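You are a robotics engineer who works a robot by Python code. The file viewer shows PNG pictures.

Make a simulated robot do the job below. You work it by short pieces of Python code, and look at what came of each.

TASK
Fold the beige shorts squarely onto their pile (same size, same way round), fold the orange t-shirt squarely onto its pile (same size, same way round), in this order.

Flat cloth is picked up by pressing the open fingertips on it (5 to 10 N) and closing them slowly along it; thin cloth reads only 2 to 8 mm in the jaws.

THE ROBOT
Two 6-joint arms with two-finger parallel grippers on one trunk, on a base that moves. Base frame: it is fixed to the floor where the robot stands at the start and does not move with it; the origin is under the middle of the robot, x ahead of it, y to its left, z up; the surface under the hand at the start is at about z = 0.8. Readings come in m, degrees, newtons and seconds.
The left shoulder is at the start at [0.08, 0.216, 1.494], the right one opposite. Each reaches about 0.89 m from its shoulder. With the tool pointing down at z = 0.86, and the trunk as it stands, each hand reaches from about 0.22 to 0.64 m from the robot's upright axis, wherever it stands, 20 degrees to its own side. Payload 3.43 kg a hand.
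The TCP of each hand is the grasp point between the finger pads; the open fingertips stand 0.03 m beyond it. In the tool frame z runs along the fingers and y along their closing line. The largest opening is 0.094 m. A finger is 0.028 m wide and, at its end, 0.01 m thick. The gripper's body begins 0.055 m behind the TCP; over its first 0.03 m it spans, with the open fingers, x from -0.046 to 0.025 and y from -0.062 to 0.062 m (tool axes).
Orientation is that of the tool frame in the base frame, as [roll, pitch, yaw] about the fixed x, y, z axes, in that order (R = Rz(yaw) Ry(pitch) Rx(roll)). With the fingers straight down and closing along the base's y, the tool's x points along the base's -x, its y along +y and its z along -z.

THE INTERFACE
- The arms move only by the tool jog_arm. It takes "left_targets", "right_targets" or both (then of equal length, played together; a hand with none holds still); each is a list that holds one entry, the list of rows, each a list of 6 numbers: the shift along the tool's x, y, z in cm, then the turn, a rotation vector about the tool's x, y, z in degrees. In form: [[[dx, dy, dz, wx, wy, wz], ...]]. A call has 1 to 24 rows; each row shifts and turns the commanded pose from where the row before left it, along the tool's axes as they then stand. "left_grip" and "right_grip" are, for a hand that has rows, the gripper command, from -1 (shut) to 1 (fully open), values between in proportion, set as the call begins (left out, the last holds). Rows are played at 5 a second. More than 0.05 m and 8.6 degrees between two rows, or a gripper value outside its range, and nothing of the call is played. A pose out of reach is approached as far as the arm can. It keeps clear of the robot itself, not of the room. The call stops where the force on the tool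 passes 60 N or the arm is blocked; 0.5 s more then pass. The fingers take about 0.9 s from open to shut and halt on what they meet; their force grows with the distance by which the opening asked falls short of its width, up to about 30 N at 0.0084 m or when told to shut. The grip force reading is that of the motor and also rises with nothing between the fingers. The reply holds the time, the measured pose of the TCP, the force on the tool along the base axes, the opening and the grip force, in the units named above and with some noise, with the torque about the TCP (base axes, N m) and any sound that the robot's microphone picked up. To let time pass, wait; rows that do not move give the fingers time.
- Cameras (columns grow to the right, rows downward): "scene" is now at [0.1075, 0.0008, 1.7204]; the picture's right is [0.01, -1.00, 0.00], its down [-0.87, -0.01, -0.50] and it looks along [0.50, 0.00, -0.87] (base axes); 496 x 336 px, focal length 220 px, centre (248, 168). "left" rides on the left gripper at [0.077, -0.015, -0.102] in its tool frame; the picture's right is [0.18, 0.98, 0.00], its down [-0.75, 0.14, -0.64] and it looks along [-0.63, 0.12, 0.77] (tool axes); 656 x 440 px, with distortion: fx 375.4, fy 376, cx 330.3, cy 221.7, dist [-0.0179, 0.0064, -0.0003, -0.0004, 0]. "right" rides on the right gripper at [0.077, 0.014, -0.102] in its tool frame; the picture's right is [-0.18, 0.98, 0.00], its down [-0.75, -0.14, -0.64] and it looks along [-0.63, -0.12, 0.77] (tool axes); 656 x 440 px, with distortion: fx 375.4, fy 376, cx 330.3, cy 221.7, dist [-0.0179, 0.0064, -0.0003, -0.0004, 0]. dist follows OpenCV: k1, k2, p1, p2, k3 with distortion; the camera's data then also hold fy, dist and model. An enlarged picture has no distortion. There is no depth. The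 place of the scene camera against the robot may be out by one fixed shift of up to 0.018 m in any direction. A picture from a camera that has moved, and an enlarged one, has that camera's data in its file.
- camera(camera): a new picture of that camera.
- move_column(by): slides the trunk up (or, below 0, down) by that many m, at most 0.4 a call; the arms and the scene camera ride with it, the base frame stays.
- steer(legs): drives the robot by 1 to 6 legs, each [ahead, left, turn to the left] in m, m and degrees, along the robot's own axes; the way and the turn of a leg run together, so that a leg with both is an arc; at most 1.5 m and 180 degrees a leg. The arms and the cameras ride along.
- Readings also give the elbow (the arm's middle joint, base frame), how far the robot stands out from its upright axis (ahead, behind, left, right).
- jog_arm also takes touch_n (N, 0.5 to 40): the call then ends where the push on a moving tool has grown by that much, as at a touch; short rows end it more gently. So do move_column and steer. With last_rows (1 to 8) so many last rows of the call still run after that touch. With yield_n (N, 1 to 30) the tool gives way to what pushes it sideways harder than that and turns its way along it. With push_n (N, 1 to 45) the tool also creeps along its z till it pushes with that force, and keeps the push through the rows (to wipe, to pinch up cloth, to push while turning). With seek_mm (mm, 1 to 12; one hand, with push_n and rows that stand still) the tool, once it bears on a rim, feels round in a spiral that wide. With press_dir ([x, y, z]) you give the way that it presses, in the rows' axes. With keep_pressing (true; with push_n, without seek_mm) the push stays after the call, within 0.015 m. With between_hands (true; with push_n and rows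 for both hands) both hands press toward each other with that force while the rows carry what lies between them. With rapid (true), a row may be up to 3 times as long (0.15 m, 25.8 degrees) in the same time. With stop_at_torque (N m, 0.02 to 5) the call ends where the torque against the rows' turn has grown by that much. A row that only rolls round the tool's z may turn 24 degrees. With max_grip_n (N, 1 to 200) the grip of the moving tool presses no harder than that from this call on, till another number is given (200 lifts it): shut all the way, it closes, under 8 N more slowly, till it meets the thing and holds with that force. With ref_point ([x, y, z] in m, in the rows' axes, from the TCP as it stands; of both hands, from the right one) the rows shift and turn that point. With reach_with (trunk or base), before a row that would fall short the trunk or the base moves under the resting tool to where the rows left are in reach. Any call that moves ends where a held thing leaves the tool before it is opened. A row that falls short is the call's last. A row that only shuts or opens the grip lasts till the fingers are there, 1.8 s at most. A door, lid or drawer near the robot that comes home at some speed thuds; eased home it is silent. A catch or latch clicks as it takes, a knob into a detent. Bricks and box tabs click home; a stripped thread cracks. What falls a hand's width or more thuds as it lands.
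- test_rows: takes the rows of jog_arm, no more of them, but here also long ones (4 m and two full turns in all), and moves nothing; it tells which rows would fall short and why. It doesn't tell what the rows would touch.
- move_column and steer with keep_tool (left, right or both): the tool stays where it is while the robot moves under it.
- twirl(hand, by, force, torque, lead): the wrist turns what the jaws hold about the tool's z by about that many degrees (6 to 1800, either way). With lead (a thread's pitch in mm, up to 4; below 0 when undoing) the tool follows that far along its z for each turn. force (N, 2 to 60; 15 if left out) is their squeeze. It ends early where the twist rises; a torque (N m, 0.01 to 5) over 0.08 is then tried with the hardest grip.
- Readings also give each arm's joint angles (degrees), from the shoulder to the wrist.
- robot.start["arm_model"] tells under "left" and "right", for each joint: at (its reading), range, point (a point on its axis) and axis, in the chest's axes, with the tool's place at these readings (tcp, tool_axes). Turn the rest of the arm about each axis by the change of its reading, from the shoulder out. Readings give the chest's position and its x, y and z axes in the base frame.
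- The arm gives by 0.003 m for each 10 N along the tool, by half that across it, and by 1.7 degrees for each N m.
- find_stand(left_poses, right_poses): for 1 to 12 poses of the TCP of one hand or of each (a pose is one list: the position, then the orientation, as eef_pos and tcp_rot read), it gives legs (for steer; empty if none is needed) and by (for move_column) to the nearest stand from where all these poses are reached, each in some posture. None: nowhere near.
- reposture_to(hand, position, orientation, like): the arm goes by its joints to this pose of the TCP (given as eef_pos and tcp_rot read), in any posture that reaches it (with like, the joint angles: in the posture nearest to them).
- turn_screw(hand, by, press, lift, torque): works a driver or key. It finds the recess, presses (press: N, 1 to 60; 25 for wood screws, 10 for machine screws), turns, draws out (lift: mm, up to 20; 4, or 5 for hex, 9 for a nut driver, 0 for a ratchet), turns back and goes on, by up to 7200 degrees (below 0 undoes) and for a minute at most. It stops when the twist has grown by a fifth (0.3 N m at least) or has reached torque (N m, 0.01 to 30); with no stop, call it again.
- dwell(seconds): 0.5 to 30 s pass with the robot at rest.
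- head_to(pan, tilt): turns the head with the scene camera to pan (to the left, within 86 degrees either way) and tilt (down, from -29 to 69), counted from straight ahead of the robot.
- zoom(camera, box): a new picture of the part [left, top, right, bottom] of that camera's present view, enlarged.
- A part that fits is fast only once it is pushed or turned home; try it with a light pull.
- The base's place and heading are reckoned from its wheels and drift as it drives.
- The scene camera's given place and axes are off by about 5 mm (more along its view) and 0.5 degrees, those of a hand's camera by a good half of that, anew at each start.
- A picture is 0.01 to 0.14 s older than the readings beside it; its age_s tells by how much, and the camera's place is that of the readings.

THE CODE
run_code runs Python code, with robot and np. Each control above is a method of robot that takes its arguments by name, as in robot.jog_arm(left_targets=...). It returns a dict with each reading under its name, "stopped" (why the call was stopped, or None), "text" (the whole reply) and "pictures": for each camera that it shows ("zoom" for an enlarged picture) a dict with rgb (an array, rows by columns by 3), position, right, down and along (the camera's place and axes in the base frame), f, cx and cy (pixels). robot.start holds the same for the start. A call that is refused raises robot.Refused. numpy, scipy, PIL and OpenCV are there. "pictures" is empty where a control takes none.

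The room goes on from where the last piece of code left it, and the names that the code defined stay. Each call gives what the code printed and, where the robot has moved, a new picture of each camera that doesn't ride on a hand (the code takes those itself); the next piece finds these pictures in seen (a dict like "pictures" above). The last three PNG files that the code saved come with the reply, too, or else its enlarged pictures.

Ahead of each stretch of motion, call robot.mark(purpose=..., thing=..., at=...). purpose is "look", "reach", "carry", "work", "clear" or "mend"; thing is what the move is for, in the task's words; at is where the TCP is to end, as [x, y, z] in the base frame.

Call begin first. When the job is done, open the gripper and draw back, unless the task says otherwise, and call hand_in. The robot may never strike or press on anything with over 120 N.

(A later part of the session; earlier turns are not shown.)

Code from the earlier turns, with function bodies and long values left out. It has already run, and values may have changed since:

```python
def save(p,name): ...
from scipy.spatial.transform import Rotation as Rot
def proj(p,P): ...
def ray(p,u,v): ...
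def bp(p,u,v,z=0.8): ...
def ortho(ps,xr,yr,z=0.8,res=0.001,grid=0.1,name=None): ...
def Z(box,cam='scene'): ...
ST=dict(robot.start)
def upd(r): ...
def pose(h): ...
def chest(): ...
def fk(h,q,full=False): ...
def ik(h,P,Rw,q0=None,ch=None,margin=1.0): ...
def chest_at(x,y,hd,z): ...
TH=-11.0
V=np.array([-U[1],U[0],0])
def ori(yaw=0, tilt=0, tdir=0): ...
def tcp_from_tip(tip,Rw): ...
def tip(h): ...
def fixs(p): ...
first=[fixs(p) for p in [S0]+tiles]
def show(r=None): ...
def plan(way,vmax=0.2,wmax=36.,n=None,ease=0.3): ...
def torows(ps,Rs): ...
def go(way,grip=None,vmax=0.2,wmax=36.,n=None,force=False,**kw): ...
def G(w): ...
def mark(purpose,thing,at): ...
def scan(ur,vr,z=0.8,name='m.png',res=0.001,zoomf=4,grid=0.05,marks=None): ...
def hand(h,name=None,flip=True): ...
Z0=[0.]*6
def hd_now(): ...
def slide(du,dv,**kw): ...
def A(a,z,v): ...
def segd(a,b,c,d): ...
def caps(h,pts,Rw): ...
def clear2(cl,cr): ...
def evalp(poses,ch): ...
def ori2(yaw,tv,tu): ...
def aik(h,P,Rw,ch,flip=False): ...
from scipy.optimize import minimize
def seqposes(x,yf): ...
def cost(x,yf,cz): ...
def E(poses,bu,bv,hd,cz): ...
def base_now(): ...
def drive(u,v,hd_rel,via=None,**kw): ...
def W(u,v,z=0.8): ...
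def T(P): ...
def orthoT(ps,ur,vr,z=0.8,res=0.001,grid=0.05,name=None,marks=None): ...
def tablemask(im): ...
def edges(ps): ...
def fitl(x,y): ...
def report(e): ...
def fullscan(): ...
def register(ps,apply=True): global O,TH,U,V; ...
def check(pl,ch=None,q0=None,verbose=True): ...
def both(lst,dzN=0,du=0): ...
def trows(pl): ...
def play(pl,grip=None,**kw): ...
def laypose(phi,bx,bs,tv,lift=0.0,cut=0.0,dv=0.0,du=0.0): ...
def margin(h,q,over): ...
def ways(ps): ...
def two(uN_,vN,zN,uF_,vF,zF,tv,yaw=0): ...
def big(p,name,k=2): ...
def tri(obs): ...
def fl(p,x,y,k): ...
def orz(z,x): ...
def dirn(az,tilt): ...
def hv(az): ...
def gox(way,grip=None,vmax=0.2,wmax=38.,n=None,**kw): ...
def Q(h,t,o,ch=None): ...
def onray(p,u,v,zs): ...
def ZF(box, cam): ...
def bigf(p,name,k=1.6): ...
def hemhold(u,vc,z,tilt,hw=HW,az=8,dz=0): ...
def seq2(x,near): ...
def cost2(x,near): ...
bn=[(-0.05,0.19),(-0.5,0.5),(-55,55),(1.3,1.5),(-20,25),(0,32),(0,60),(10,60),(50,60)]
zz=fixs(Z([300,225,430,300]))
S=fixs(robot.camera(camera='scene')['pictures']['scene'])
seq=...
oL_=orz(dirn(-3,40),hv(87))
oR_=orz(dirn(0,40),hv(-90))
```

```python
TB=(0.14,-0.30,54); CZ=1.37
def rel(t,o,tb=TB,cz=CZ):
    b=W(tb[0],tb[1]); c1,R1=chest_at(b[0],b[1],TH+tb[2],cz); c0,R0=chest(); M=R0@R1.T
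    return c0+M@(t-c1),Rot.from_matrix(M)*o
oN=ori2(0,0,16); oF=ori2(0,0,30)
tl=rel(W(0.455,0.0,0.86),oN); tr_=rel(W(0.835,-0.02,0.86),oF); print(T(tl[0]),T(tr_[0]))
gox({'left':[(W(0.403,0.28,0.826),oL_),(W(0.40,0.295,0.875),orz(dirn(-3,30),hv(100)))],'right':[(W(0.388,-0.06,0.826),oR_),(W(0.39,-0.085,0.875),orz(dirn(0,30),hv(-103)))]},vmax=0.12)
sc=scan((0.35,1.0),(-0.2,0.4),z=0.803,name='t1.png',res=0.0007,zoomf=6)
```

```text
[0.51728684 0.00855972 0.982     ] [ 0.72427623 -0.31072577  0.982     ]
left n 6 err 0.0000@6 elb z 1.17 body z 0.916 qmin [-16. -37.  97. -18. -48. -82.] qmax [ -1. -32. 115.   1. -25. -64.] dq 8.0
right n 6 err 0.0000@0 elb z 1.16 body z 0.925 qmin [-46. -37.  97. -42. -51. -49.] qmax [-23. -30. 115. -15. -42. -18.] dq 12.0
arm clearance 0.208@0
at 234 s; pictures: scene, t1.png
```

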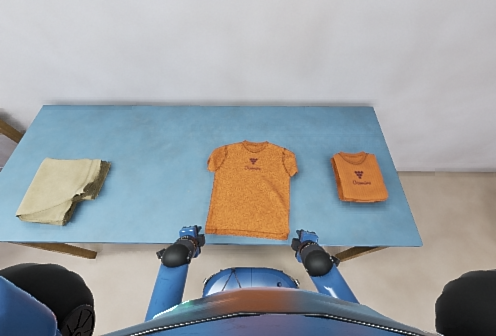

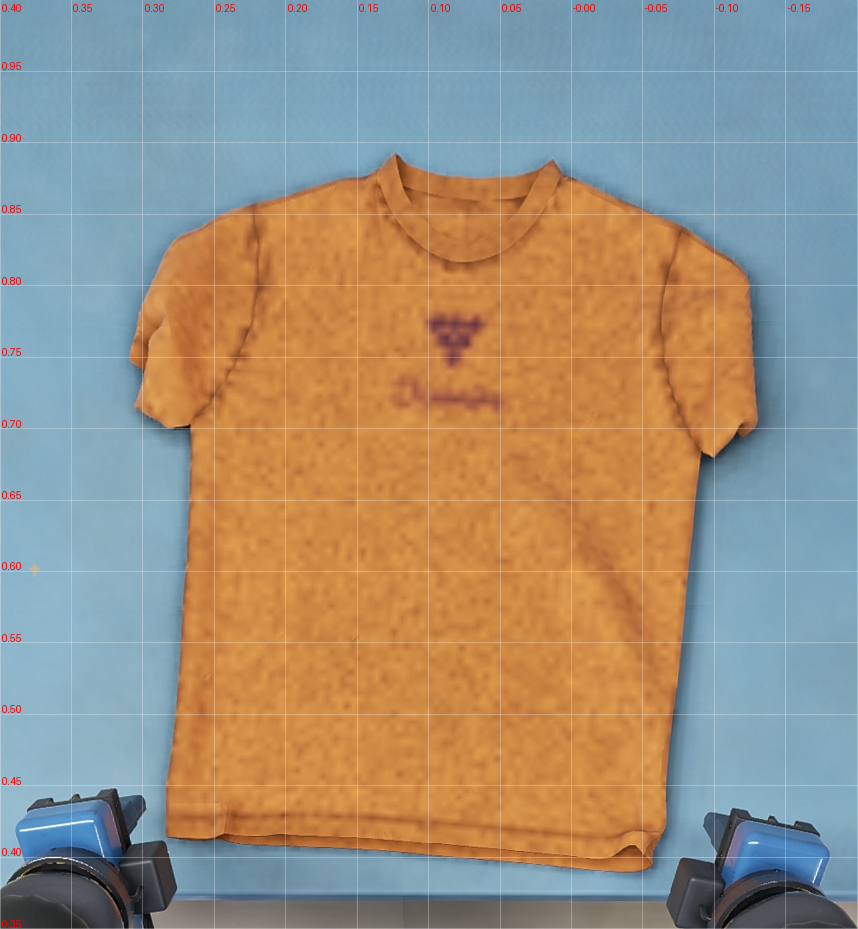

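```python
def ori3(yaw,tv,tu): return Rot.from_euler('z',yaw,degrees=True)*ori2(0,tv,tu)
TN,TF=15,26
oN=ori3(-5,0,TN); oF=ori3(-5,0,TF)
tl=rel(W(0.437,0.012,0.855),oN); tr_=rel(W(0.843,-0.023,0.855),oF)
mark('reach','orange t-shirt',W(0.437,0.012,0.835))
gox({'left':[(W(0.47,0.17,0.95),orz(dirn(-30,22),hv(112))),tl],'right':[(W(0.56,-0.2,0.96),orz(dirn(-25,25),hv(-175))),tr_]},grip={'left':G(0.045),'right':G(0.045)},vmax=0.2,wmax=41)
drive(*TB); show()
fs=fullscan(); register(fs); show()
sc=scan((0.35,1.0),(-0.2,0.4),z=0.803,name='t1.png',res=0.0007,zoomf=6)
```

```text
left n 18 err 0.0000@17 elb z 1.13 body z 0.977 qmin [-35. -37. 103.  -1. -95. -81.] qmax [ -1.   6. 122.   6. -48. -23.] dq 5.0
right n 18 err 0.0000@17 elb z 1.13 body z 0.959 qmin [-23. -38.  71. -19. -82. -50.] qmax [ 11.  27. 120.  -8. -50.  48.] dq 8.0
arm clearance 0.148@18
left tip [0.4474 0.0114 0.9773] rot [-179.8, 15.5, 163.9] F [0.6, 0.9, 1.1] open 0.0445 g 0.0 q [-34.6, 5.5, 0.0, 103.7, 6.4, -95.0, -23.0]
right tip [ 0.853  -0.0403  0.9763] rot [-179.9, 26.1, 163.5] F [1.7, -1.2, -0.9] open 0.0445 g 0.0 q [11.6, 26.4, 0.0, 70.9, -19.3, -79.7, 48.2]
base uv [ 0.1428 -0.2953] 42.9 chest z 1.492 t 241.4 stopped None
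reg -1.94 [-0.0022  0.0292] {'near': 101, 'far': 118, 'left': 76, 'right': 32}
left tip [ 0.449  -0.0027  0.9773] rot [-179.8, 15.5, 163.9] F [0.6, 0.9, 1.1] open 0.0445 g 0.0 q [-34.6, 5.5, 0.0, 103.7, 6.4, -95.0, -23.0]
right tip [ 0.8561 -0.0406  0.9763] rot [-179.9, 26.1, 163.5] F [1.7, -1.2, -0.9] open 0.0445 g 0.0 q [11.6, 26.4, 0.0, 70.9, -19.3, -79.7, 48.2]
base uv [ 0.155  -0.3195] 42.9 chest z 1.492 t 241.4 stopped None
at 241 s; pictures: scene, t1.png
```

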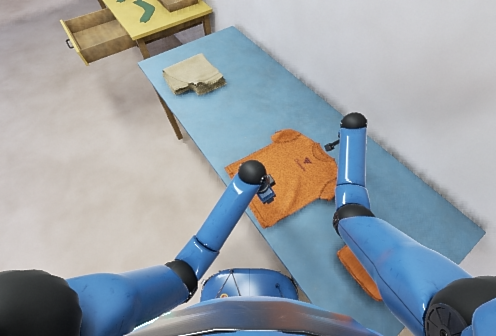

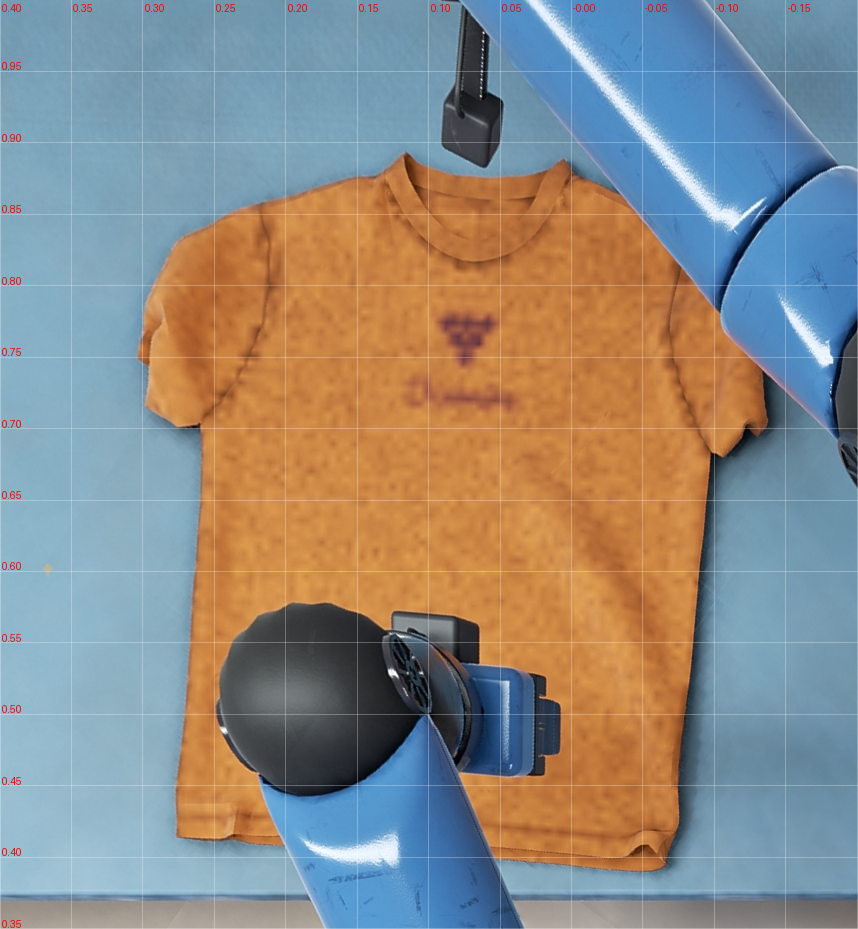

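```python
r=upd(robot.move_column(by=-0.12)); show()
oN=ori3(-5,0,TN); oF=ori3(-5,0,TF)
L2=hand('left','a.png'); R2=hand('right','b.png')
orthoT([R2,L2],(0.36,0.95),(-0.2,0.3),z=0.803,res=0.0007,name='t2.png',marks=[T(tip('left')),T(tip('right')),[(0.4,0.007),(0.87,-0.0334)]]);
```

```text
left tip [ 0.4503 -0.004   0.8579] rot [-179.9, 15.5, 163.8] F [-0.1, 0.5, 0.8] open 0.0445 g 0.1 q [-34.6, 5.5, 0.0, 103.6, 6.4, -95.0, -23.0]
right tip [ 0.8568 -0.0421  0.8568] rot [-180.0, 26.0, 163.4] F [0.0, -1.4, -0.4] open 0.0445 g 0.0 q [11.6, 26.4, 0.0, 71.0, -19.2, -79.8, 48.2]
base uv [ 0.1551 -0.3196] 42.9 chest z 1.3722 t 243.4 stopped None
at 243 s; pictures: scene, a.png, b.png, t2.png
```

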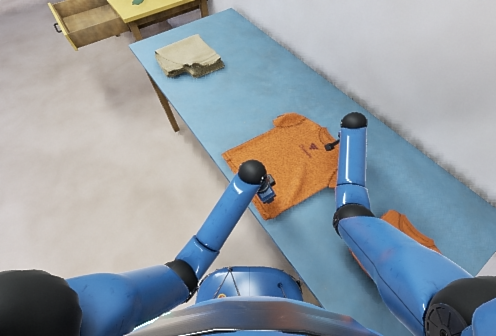

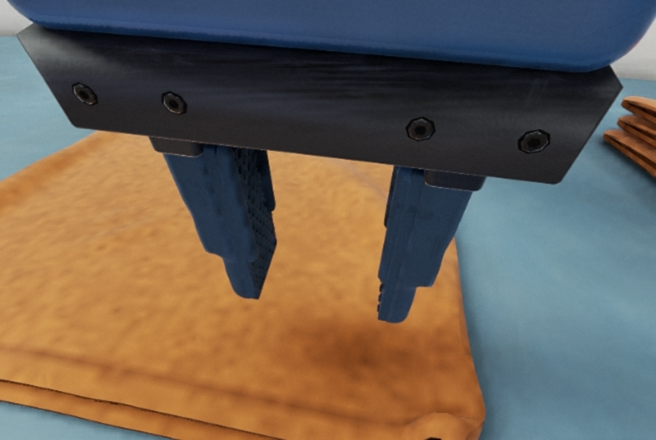

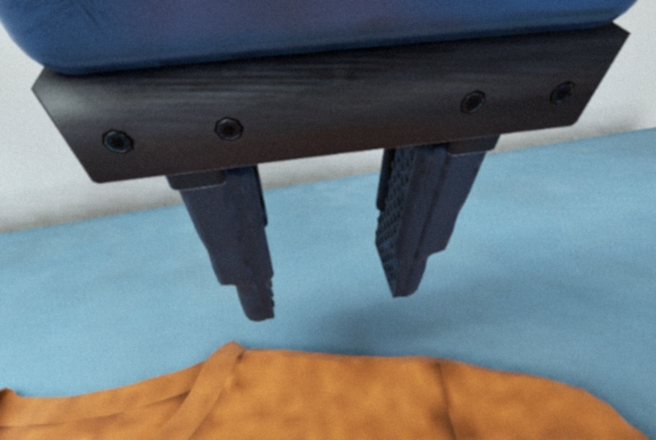

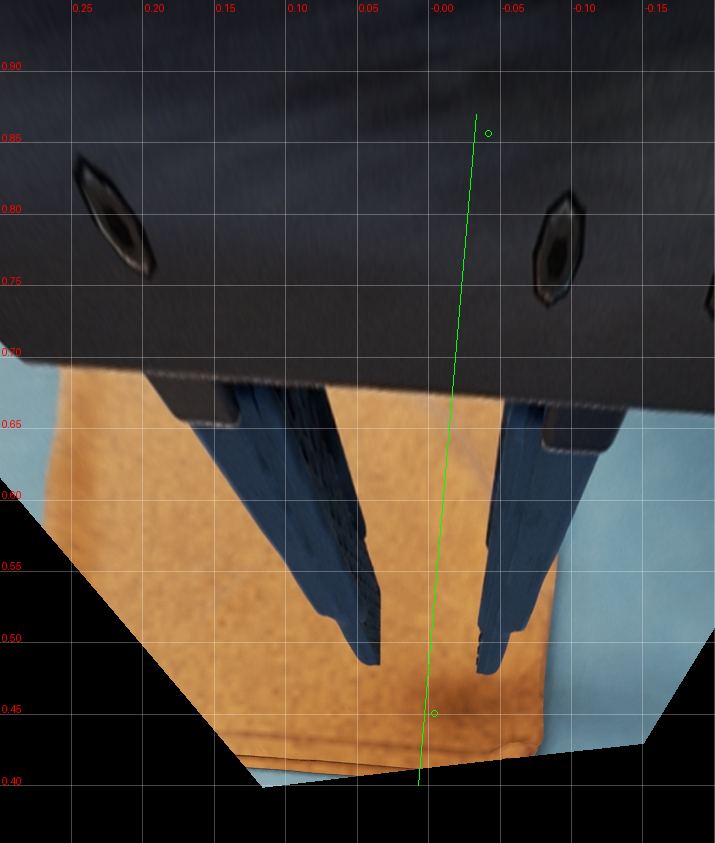

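```python
def bpf(p,x,y,z): h,w=p['rgb'].shape[:2]; return T(bp(p,w-x,h-y,z)).round(3)
print('collar tip',bpf(R2,237,342,0.806),'neck',bpf(R2,243,352,0.804),'shoulder',bpf(R2,443,362,0.804),'collar tip L',bpf(R2,7,390,0.806))
```

```text
collar tip [ 0.891 -0.001  0.806] neck [ 0.885 -0.003  0.804] shoulder [ 0.846 -0.094  0.804] collar tip L [0.896 0.108 0.806]
at 243 s; pictures: none, as the robot has not moved
```

```python
gox({'left':[(W(0.442,-0.001,0.807),oN)],'right':[(W(0.847,-0.037,0.810),oF)]},vmax=0.08)
def press(n=7,rows=4,need=4.5):
    for i in range(3):
        r=upd(robot.jog_arm(left_targets=[[Z0]*rows],right_targets=[[Z0]*rows],push_n=n)); rows=2
        if min(ST['left_ft_force'][2],ST['right_ft_force'][2])>need: break
    print(T(tip('left')).round(4),T(tip('right')).round(4),ST['left_ft_force'],ST['right_ft_force'])
press()
for w in (0.03,0.015,0.0):
    r=upd(robot.jog_arm(left_targets=[[Z0]*2],right_targets=[[Z0]*2],left_grip=G(w),right_grip=G(w),push_n=7))
show(); L2=hand('left','a.png'); R2=hand('right','b.png')
```

```text
left n 5 err 0.0000@5 elb z 1.01 body z 0.883 qmin [-35.   4.  97.   6. -95. -25.] qmax [-34.   6. 104.   6. -87. -23.] dq 2.0
right n 5 err 0.0000@0 elb z 1.06 body z 0.875 qmin [ 11.  26.  63. -20. -80.  48.] qmax [ 12.  26.  71. -19. -72.  52.] dq 2.0
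arm clearance 0.150@0
[ 0.4418 -0.0011  0.8052] [ 0.8487 -0.0361  0.808 ] [-2.6, 1.0, 5.5] [-0.9, 0.0, 6.8]
left tip [ 0.4423 -0.0009  0.8053] rot [179.7, 15.4, 163.8] F [-0.4, 1.7, 7.0] open 0.006 g 4.6 q [-34.0, 3.6, 0.0, 96.3, 6.2, -86.0, -24.6]
right tip [ 0.8507 -0.0362  0.8081] rot [179.6, 26.2, 163.7] F [1.8, 1.0, 8.4] open 0.0037 g 30.5 q [10.8, 26.9, 0.0, 61.2, -20.1, -70.9, 51.9]
base uv [ 0.1551 -0.3197] 42.9 chest z 1.3722 t 254.4 stopped None
at 254 s; pictures: scene, a.png, b.png
```

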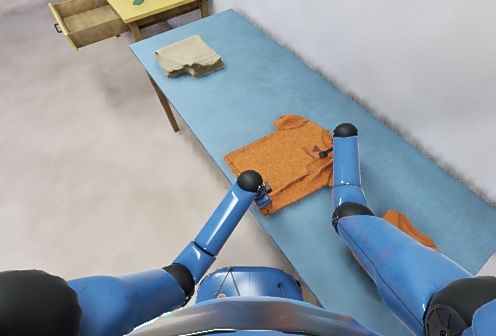

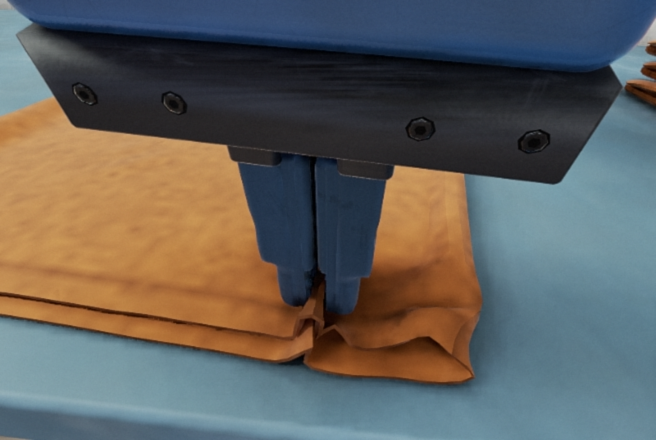

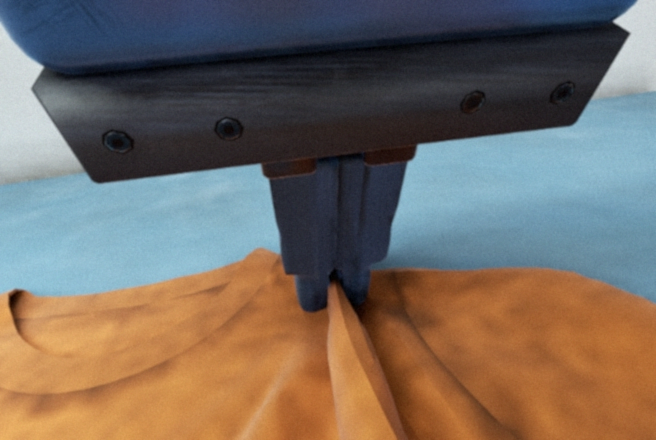

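```python
def line(v,z,tv,yaw=-5,uc=0.646,half=0.206,dz=0.0):
    d=hv(yaw)
    return {'left':(W(uc-half*d[0],v-half*d[1],z+dz),ori3(yaw,tv,TN)),'right':(W(uc+half*d[0],v+half*d[1],z+0.002-dz),ori3(yaw,tv,TF))}
mark('work','orange t-shirt',W(0.44,0.09,0.84))
gox(ways([line(-0.012,0.86,5),line(0.04,1.0,26),line(0.11,1.15,48)]),vmax=0.17); show()
z1=fixs(Z([190,60,370,230])); big(z1,'z1.png'); L2=hand('left','a.png'); R2=hand('right','b.png')
```

```text
left n 13 err 0.0000@1 elb z 1.01 body z 0.880 qmin [ -40.    4.   96.  -38. -109.  -53.] qmax [-34.  21. 129.   6. -86. -24.] dq 5.0
right n 13 err 0.0000@10 elb z 1.06 body z 0.873 qmin [ 11.  24.  61. -20. -85.  48.] qmax [ 13.  34. 100.   8. -71.  61.] dq 7.0
arm clearance 0.148@4
left tip [0.4444 0.1299 1.1459] rot [131.4, 9.6, 152.6] F [0.0, -1.4, -1.0] open 0.003 g 29.9 q [-38.9, 20.6, 0.0, 128.4, -37.9, -108.1, -52.7]
right tip [0.8528 0.0934 1.1455] rot [129.3, 16.8, 143.7] F [0.8, 0.0, -1.9] open 0.0035 g 30.1 q [12.1, 34.1, 0.0, 100.2, 7.7, -82.1, 61.7]
base uv [ 0.1551 -0.3197] 42.9 chest z 1.3722 t 257.6 stopped None
at 259 s; pictures: scene, z1.png, a.png, b.png
```

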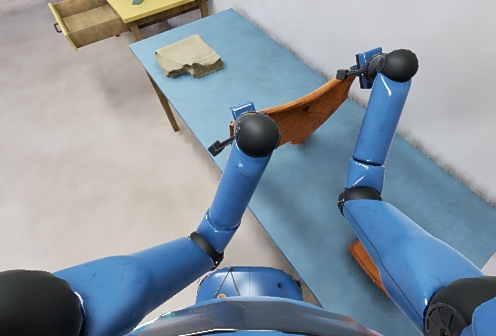

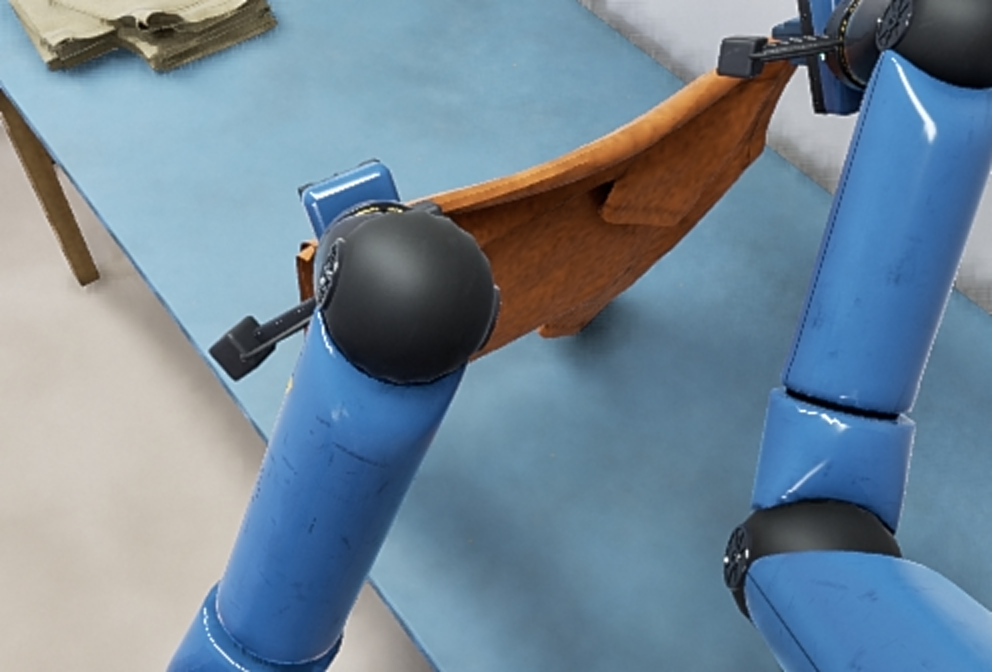

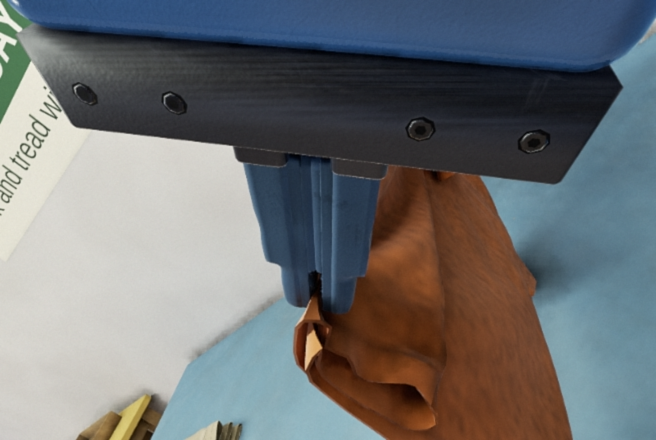

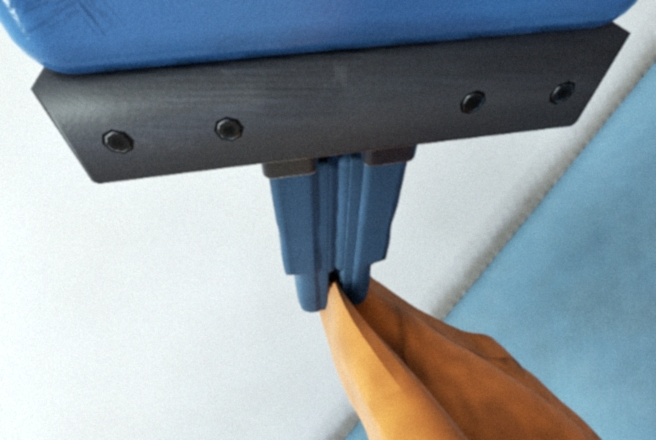

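```python
za=fixs(Z([235,65,345,155])); big(za,'z0.png')
gox(ways([line(0.11,1.155,48,half=0.212)]),vmax=0.05); show()
za=fixs(Z([235,65,345,155])); big(za,'z1.png'); L2=hand('left','a.png')
```

```text
left n 3 err 0.0000@0 elb z 1.05 body z 1.151 qmin [ -39.   21.  128.  -38. -109.  -54.] qmax [ -39.   21.  131.  -38. -108.  -53.] dq 1.0
right n 3 err 0.0000@2 elb z 1.09 body z 1.144 qmin [ 12.  34. 100.   8. -83.  61.] qmax [ 13.  35. 100.   8. -82.  62.] dq 1.0
arm clearance 0.182@0
left tip [0.4345 0.1279 1.1552] rot [131.0, 9.9, 152.4] F [0.2, -1.5, 0.3] open 0.003 g 29.7 q [-38.8, 20.5, 0.0, 131.0, -38.3, -109.5, -54.2]
right tip [0.8564 0.0918 1.1564] rot [129.1, 17.4, 143.7] F [-1.0, 0.6, -1.6] open 0.0035 g 30.1 q [12.4, 35.2, 0.0, 100.4, 7.7, -83.1, 61.3]
base uv [ 0.1551 -0.3197] 42.9 chest z 1.3722 t 261.1 stopped None
at 261 s; pictures: scene, z0.png, z1.png, a.png
```

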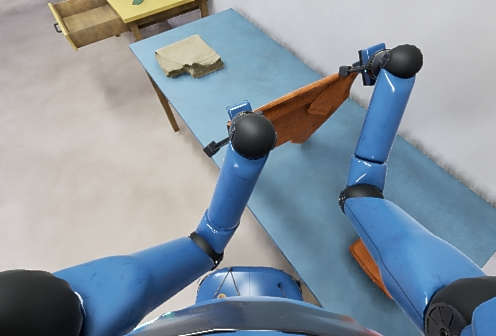

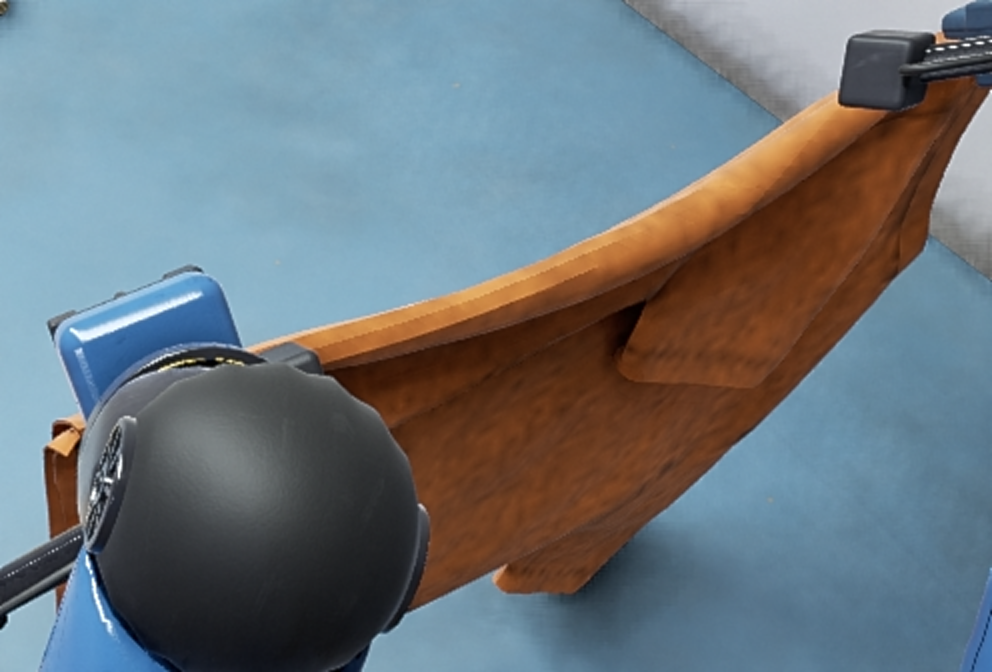

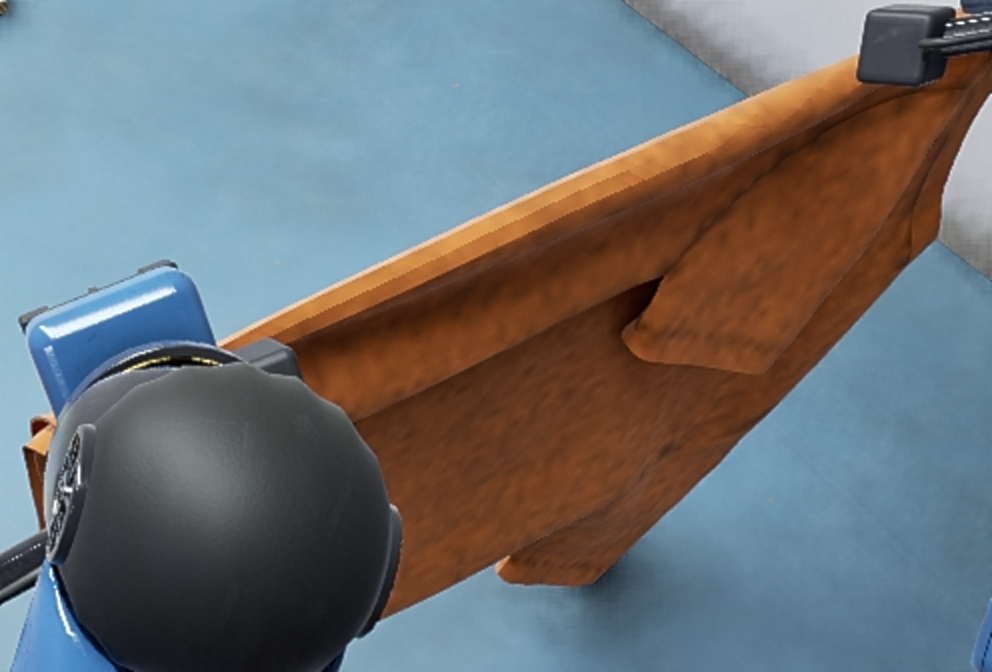

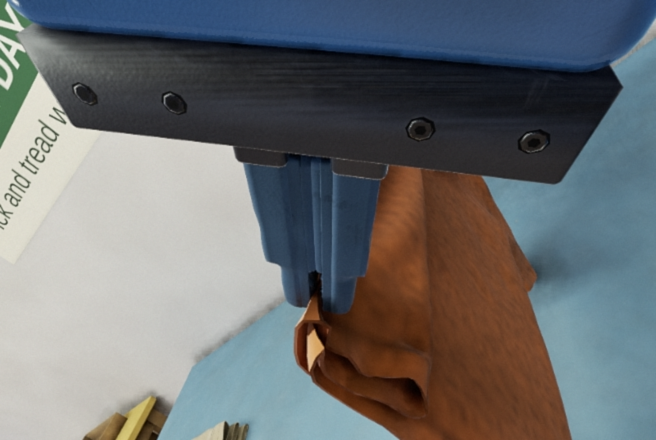

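```python
def onplane(p,x,y,vv):
    d=ray(p,x,y); return T(p['position']+d*((vv-T(p['position'])[1])/(d@V))).round(3)
print([onplane(za,a/2,b/2,0.118) for a,b in((500,570),(595,582),(395,612),(625,332),(765,373),(660,280),(358,418))])
HF=0.212
gox(ways([line(0.145,1.125,48,half=HF),line(0.185,1.075,46,half=HF),line(0.245,1.02,44,half=HF),line(0.272,0.985,44,half=HF)]),vmax=0.11); show()
sc=scan((0.35,1.0),(-0.05,0.45),z=0.803,name='t1.png',res=0.0007,zoomf=6); L2=hand('left','a.png')
```

```text
[array([0.654, 0.118, 0.882]), array([0.748, 0.118, 0.797]), array([0.578, 0.118, 0.906]), array([0.698, 0.118, 1.033]), array([0.839, 0.118, 0.919]), array([0.711, 0.118, 1.058]), array([0.533, 0.118, 1.081])]
left n 13 err 0.0000@10 elb z 1.03 body z 0.996 qmin [ -39.   14.  103.  -38. -109.  -54.] qmax [-16.  20. 131. -19. -76. -51.] dq 3.0
right n 13 err 0.0000@9 elb z 1.10 body z 0.991 qmin [  1.  35.  43.  -4. -83.  61.] qmax [ 12.  49. 100.   8. -43.  71.] dq 7.0
arm clearance 0.185@0
left tip [0.4356 0.2906 0.9848] rot [135.0, 10.8, 153.0] F [0.2, -1.6, 1.5] open 0.003 g 29.6 q [-15.7, 14.9, 0.0, 103.1, -18.6, -75.7, -51.9]
right tip [0.8564 0.2533 0.9876] rot [133.1, 18.3, 145.1] F [1.0, 0.5, -1.0] open 0.0035 g 29.8 q [0.6, 48.8, 0.0, 44.1, -3.7, -43.4, 70.6]
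base uv [ 0.1551 -0.3196] 42.9 chest z 1.3722 t 264.5 stopped None
at 265 s; pictures: scene, t1.png, a.png
```

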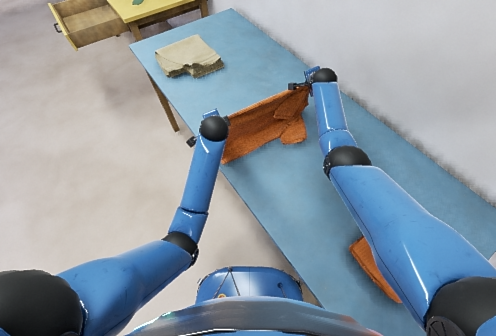

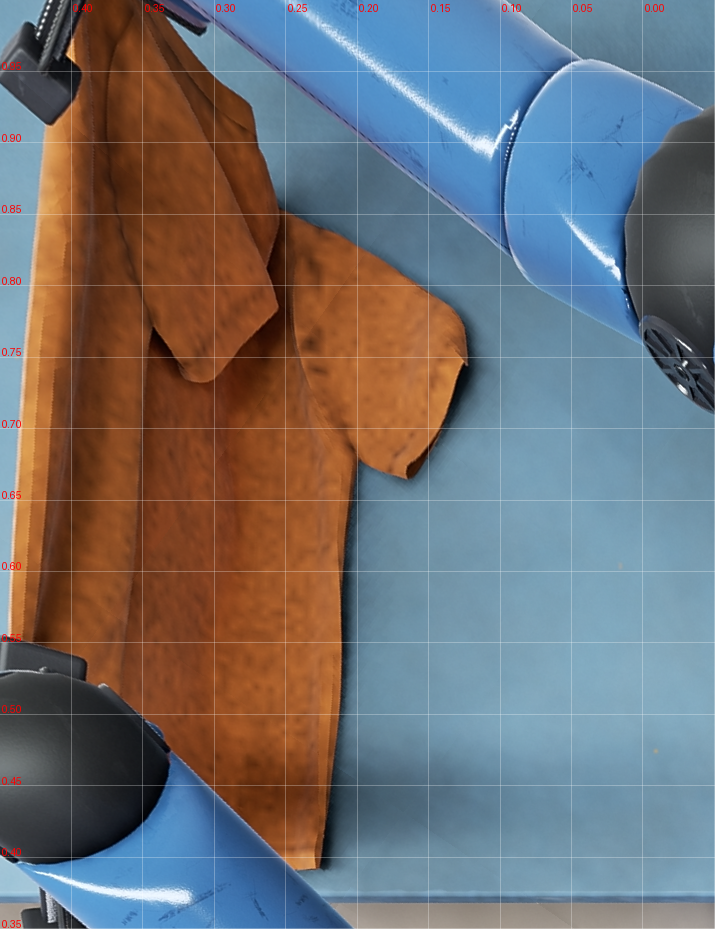

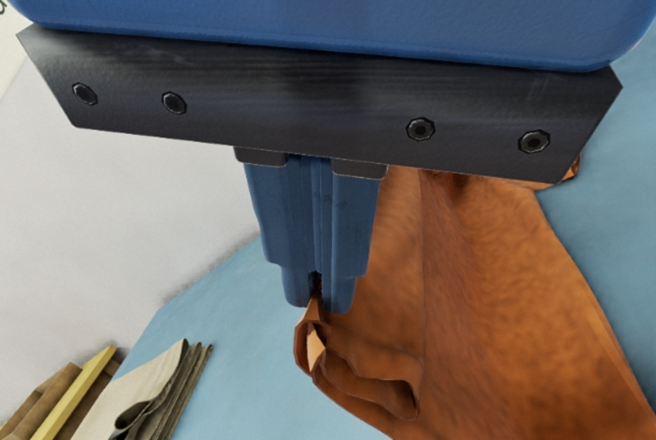

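```python
gox(ways([line(0.255,0.953,46,half=HF,yaw=-4.5),line(0.215,0.918,48,half=HF,yaw=-4),line(0.183,0.875,50,half=HF,yaw=-3.5),line(0.148,0.848,52,half=HF,yaw=-3),line(0.115,0.832,54,half=0.210,yaw=-3)]),vmax=0.10); show()
sc=scan((0.35,1.0),(-0.05,0.45),z=0.808,name='t1.png',res=0.0007,zoomf=6); L2=hand('left','a.png'); R2=hand('right','b.png')
```

```text
left n 13 err 0.0000@13 elb z 1.01 body z 0.826 qmin [-42.  -1.  90. -51. -76. -52.] qmax [-16.  15. 103. -19. -61.  -9.] dq 5.0
right n 13 err 0.0000@4 elb z 1.06 body z 0.822 qmin [  1.  24.  43.  -4. -43.  35.] qmax [ 13.  49.  54.  32. -25.  71.] dq 5.0
arm clearance 0.164@13
left tip [0.4354 0.1261 0.832 ] rot [125.3, 8.9, 153.5] F [-1.0, 1.3, 0.9] open 0.003 g 30.0 q [-42.0, -1.1, 0.0, 90.0, -50.7, -62.4, -8.8]
right tip [0.8563 0.1051 0.833 ] rot [123.0, 14.8, 144.2] F [-0.9, 0.6, -1.4] open 0.0035 g 29.8 q [13.4, 24.7, 0.0, 53.5, 33.2, -24.4, 33.4]
base uv [ 0.1551 -0.3196] 42.9 chest z 1.3722 t 268.6 stopped None
at 269 s; pictures: scene, t1.png, a.png, b.png
```

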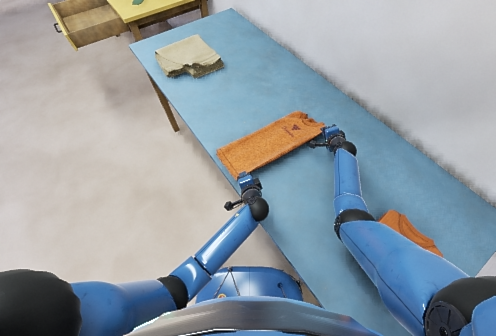

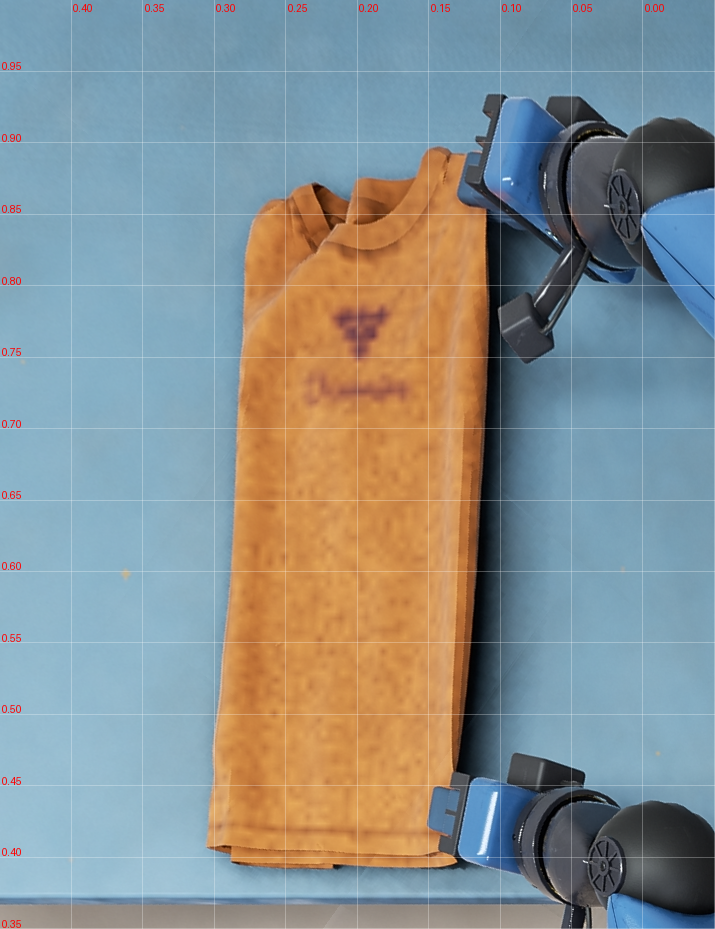

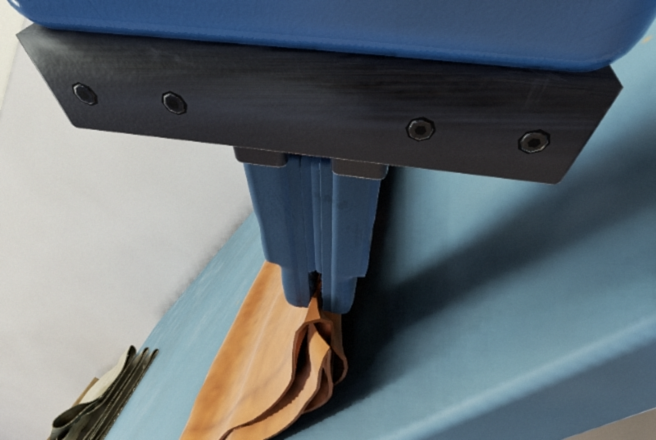

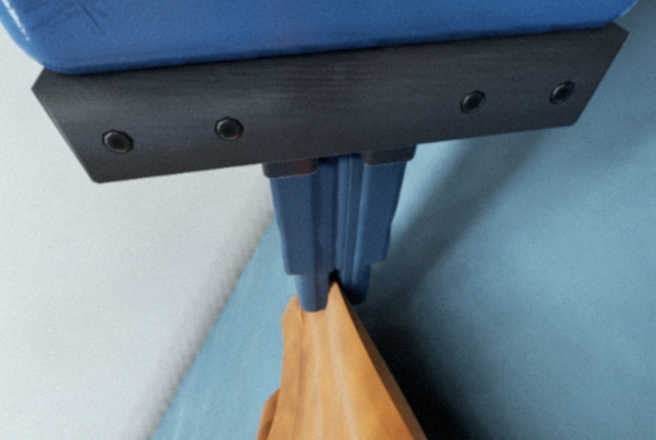

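```python
gox({'left':[(W(0.437,0.118,0.825),ori3(-4,54,TN))],'right':[(W(0.856,0.080,0.828),ori3(-4,54,TF))]},vmax=0.06); show()
sc=scan((0.35,1.0),(-0.05,0.45),z=0.81,name='t1.png',res=0.0007,zoomf=6); L2=hand('left','a.png')
big(Z([270,105,335,150]),'z1.png')
```

```text
left n 4 err 0.0000@0 elb z 1.01 body z 0.819 qmin [-43.  -1.  89. -52. -62.  -9.] qmax [-42.  -1.  90. -51. -62.  -8.] dq 0.0
right n 4 err 0.0000@3 elb z 1.05 body z 0.816 qmin [ 13.  21.  53.  33. -26.  34.] qmax [ 15.  25.  58.  33. -24.  34.] dq 2.0
arm clearance 0.165@0
left tip [0.4371 0.1182 0.8247] rot [124.9, 8.8, 152.6] F [-0.3, 1.3, 1.0] open 0.003 g 30.0 q [-43.2, -1.3, 0.0, 88.8, -51.7, -61.7, -7.3]
right tip [0.8563 0.0797 0.8281] rot [123.2, 14.8, 143.5] F [0.5, 1.9, -1.9] open 0.0035 g 29.6 q [15.4, 21.4, 0.0, 57.9, 33.4, -26.2, 32.9]
base uv [ 0.1551 -0.3196] 42.9 chest z 1.3722 t 270.0 stopped None
at 270 s; pictures: scene, t1.png, a.png, z1.png
```

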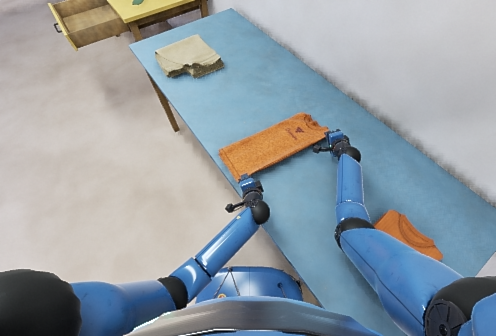

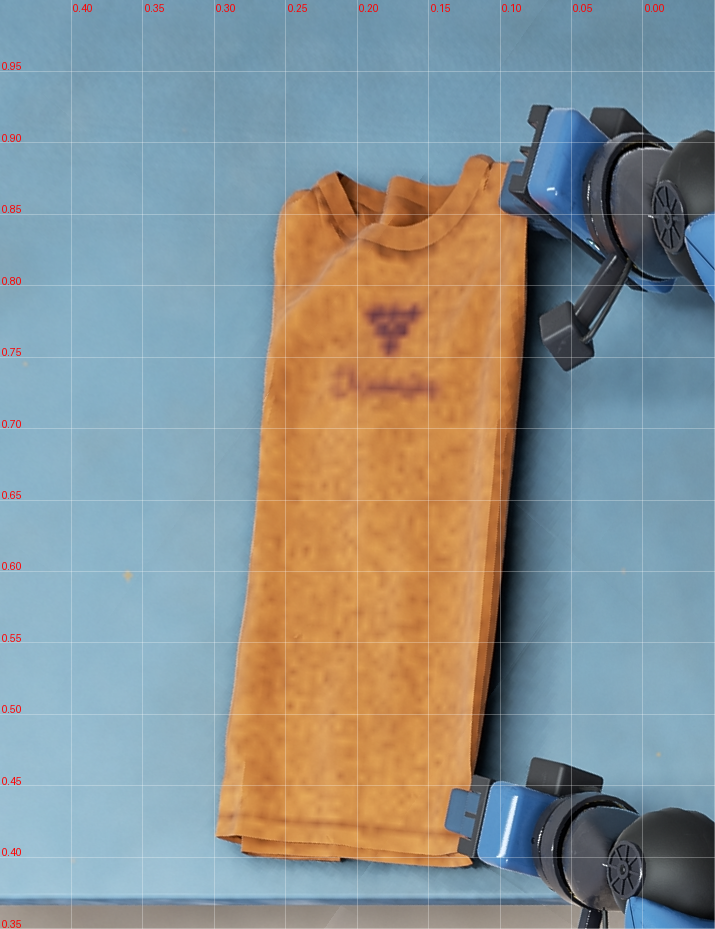

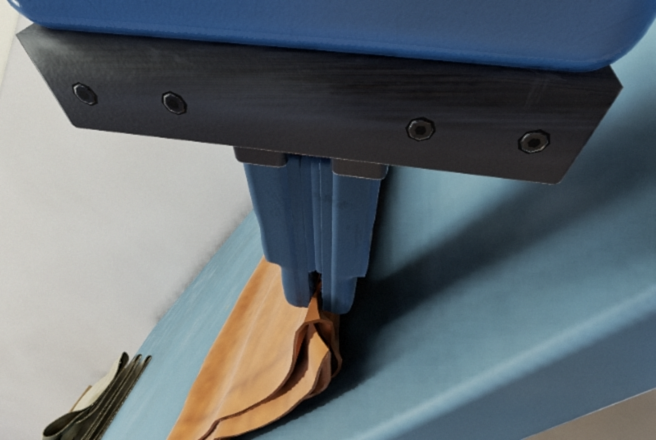

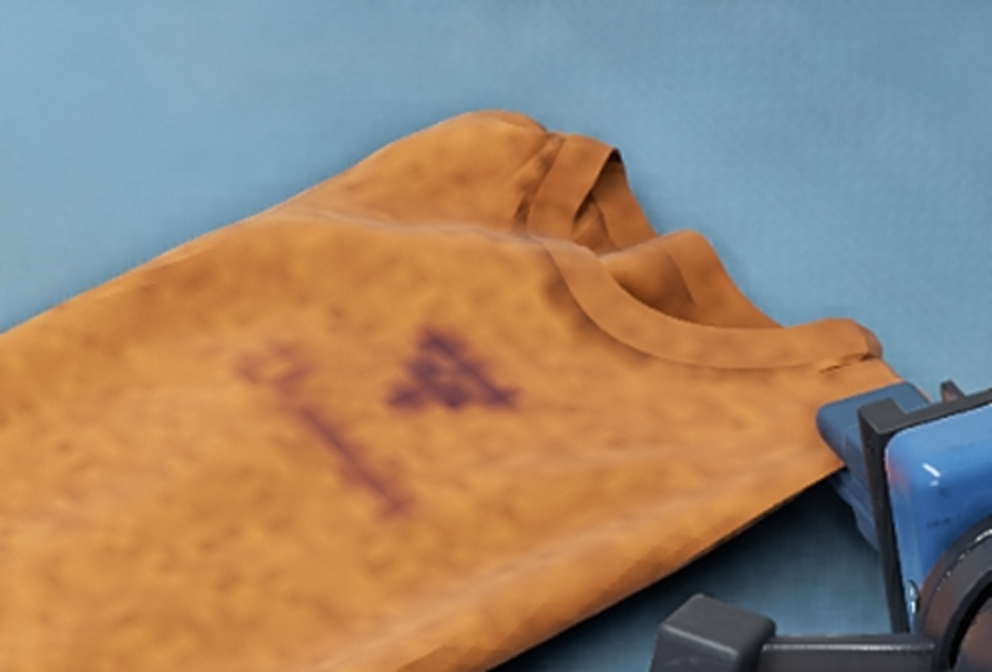

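```python
mark('clear','orange t-shirt',W(0.44,0.04,0.92))
r=upd(robot.jog_arm(left_targets=[[Z0,Z0]],right_targets=[[Z0,Z0]],left_grip=G(0.02),right_grip=G(0.02)))
gox({'left':[(W(0.433,0.082,0.835),ori3(-4,50,TN)),(W(0.45,0.06,0.92),ori3(-4,22,TN))],'right':[(W(0.850,0.044,0.838),ori3(-4,50,TF)),(W(0.80,-0.02,0.93),ori3(-4,25,TF))]},vmax=0.14); show()
sc=scan((0.35,1.0),(-0.05,0.45),z=0.81,name='t1.png',res=0.0007,zoomf=6); L2=hand('left','a.png')
big(Z([210,105,335,190]),'z1.png')
```

```text
left n 8 err 0.0000@0 elb z 1.01 body z 0.819 qmin [-47.  -3.  89. -52. -95. -28.] qmax [-38.   6. 112. -14. -62.  -7.] dq 7.0
right n 8 err 0.0000@1 elb z 1.03 body z 0.816 qmin [ 13.  12.  58.  -3. -79.  34.] qmax [ 17.  21. 101.  32. -26.  51.] dq 9.0
arm clearance 0.145@3
left tip [0.4508 0.0591 0.9201] rot [157.1, 13.9, 158.7] F [-0.7, -0.3, 0.1] open 0.02 g 0.0 q [-37.8, 6.0, 0.0, 111.7, -14.6, -95.0, -27.6]
right tip [ 0.8    -0.0207  0.9302] rot [152.6, 23.5, 153.3] F [1.4, 0.8, -1.1] open 0.0195 g 0.0 q [12.9, 12.5, 0.0, 101.5, -2.4, -78.6, 50.4]
base uv [ 0.1551 -0.3197] 42.9 chest z 1.3722 t 273.7 stopped None
at 274 s; pictures: scene, t1.png, a.png, z1.png
```

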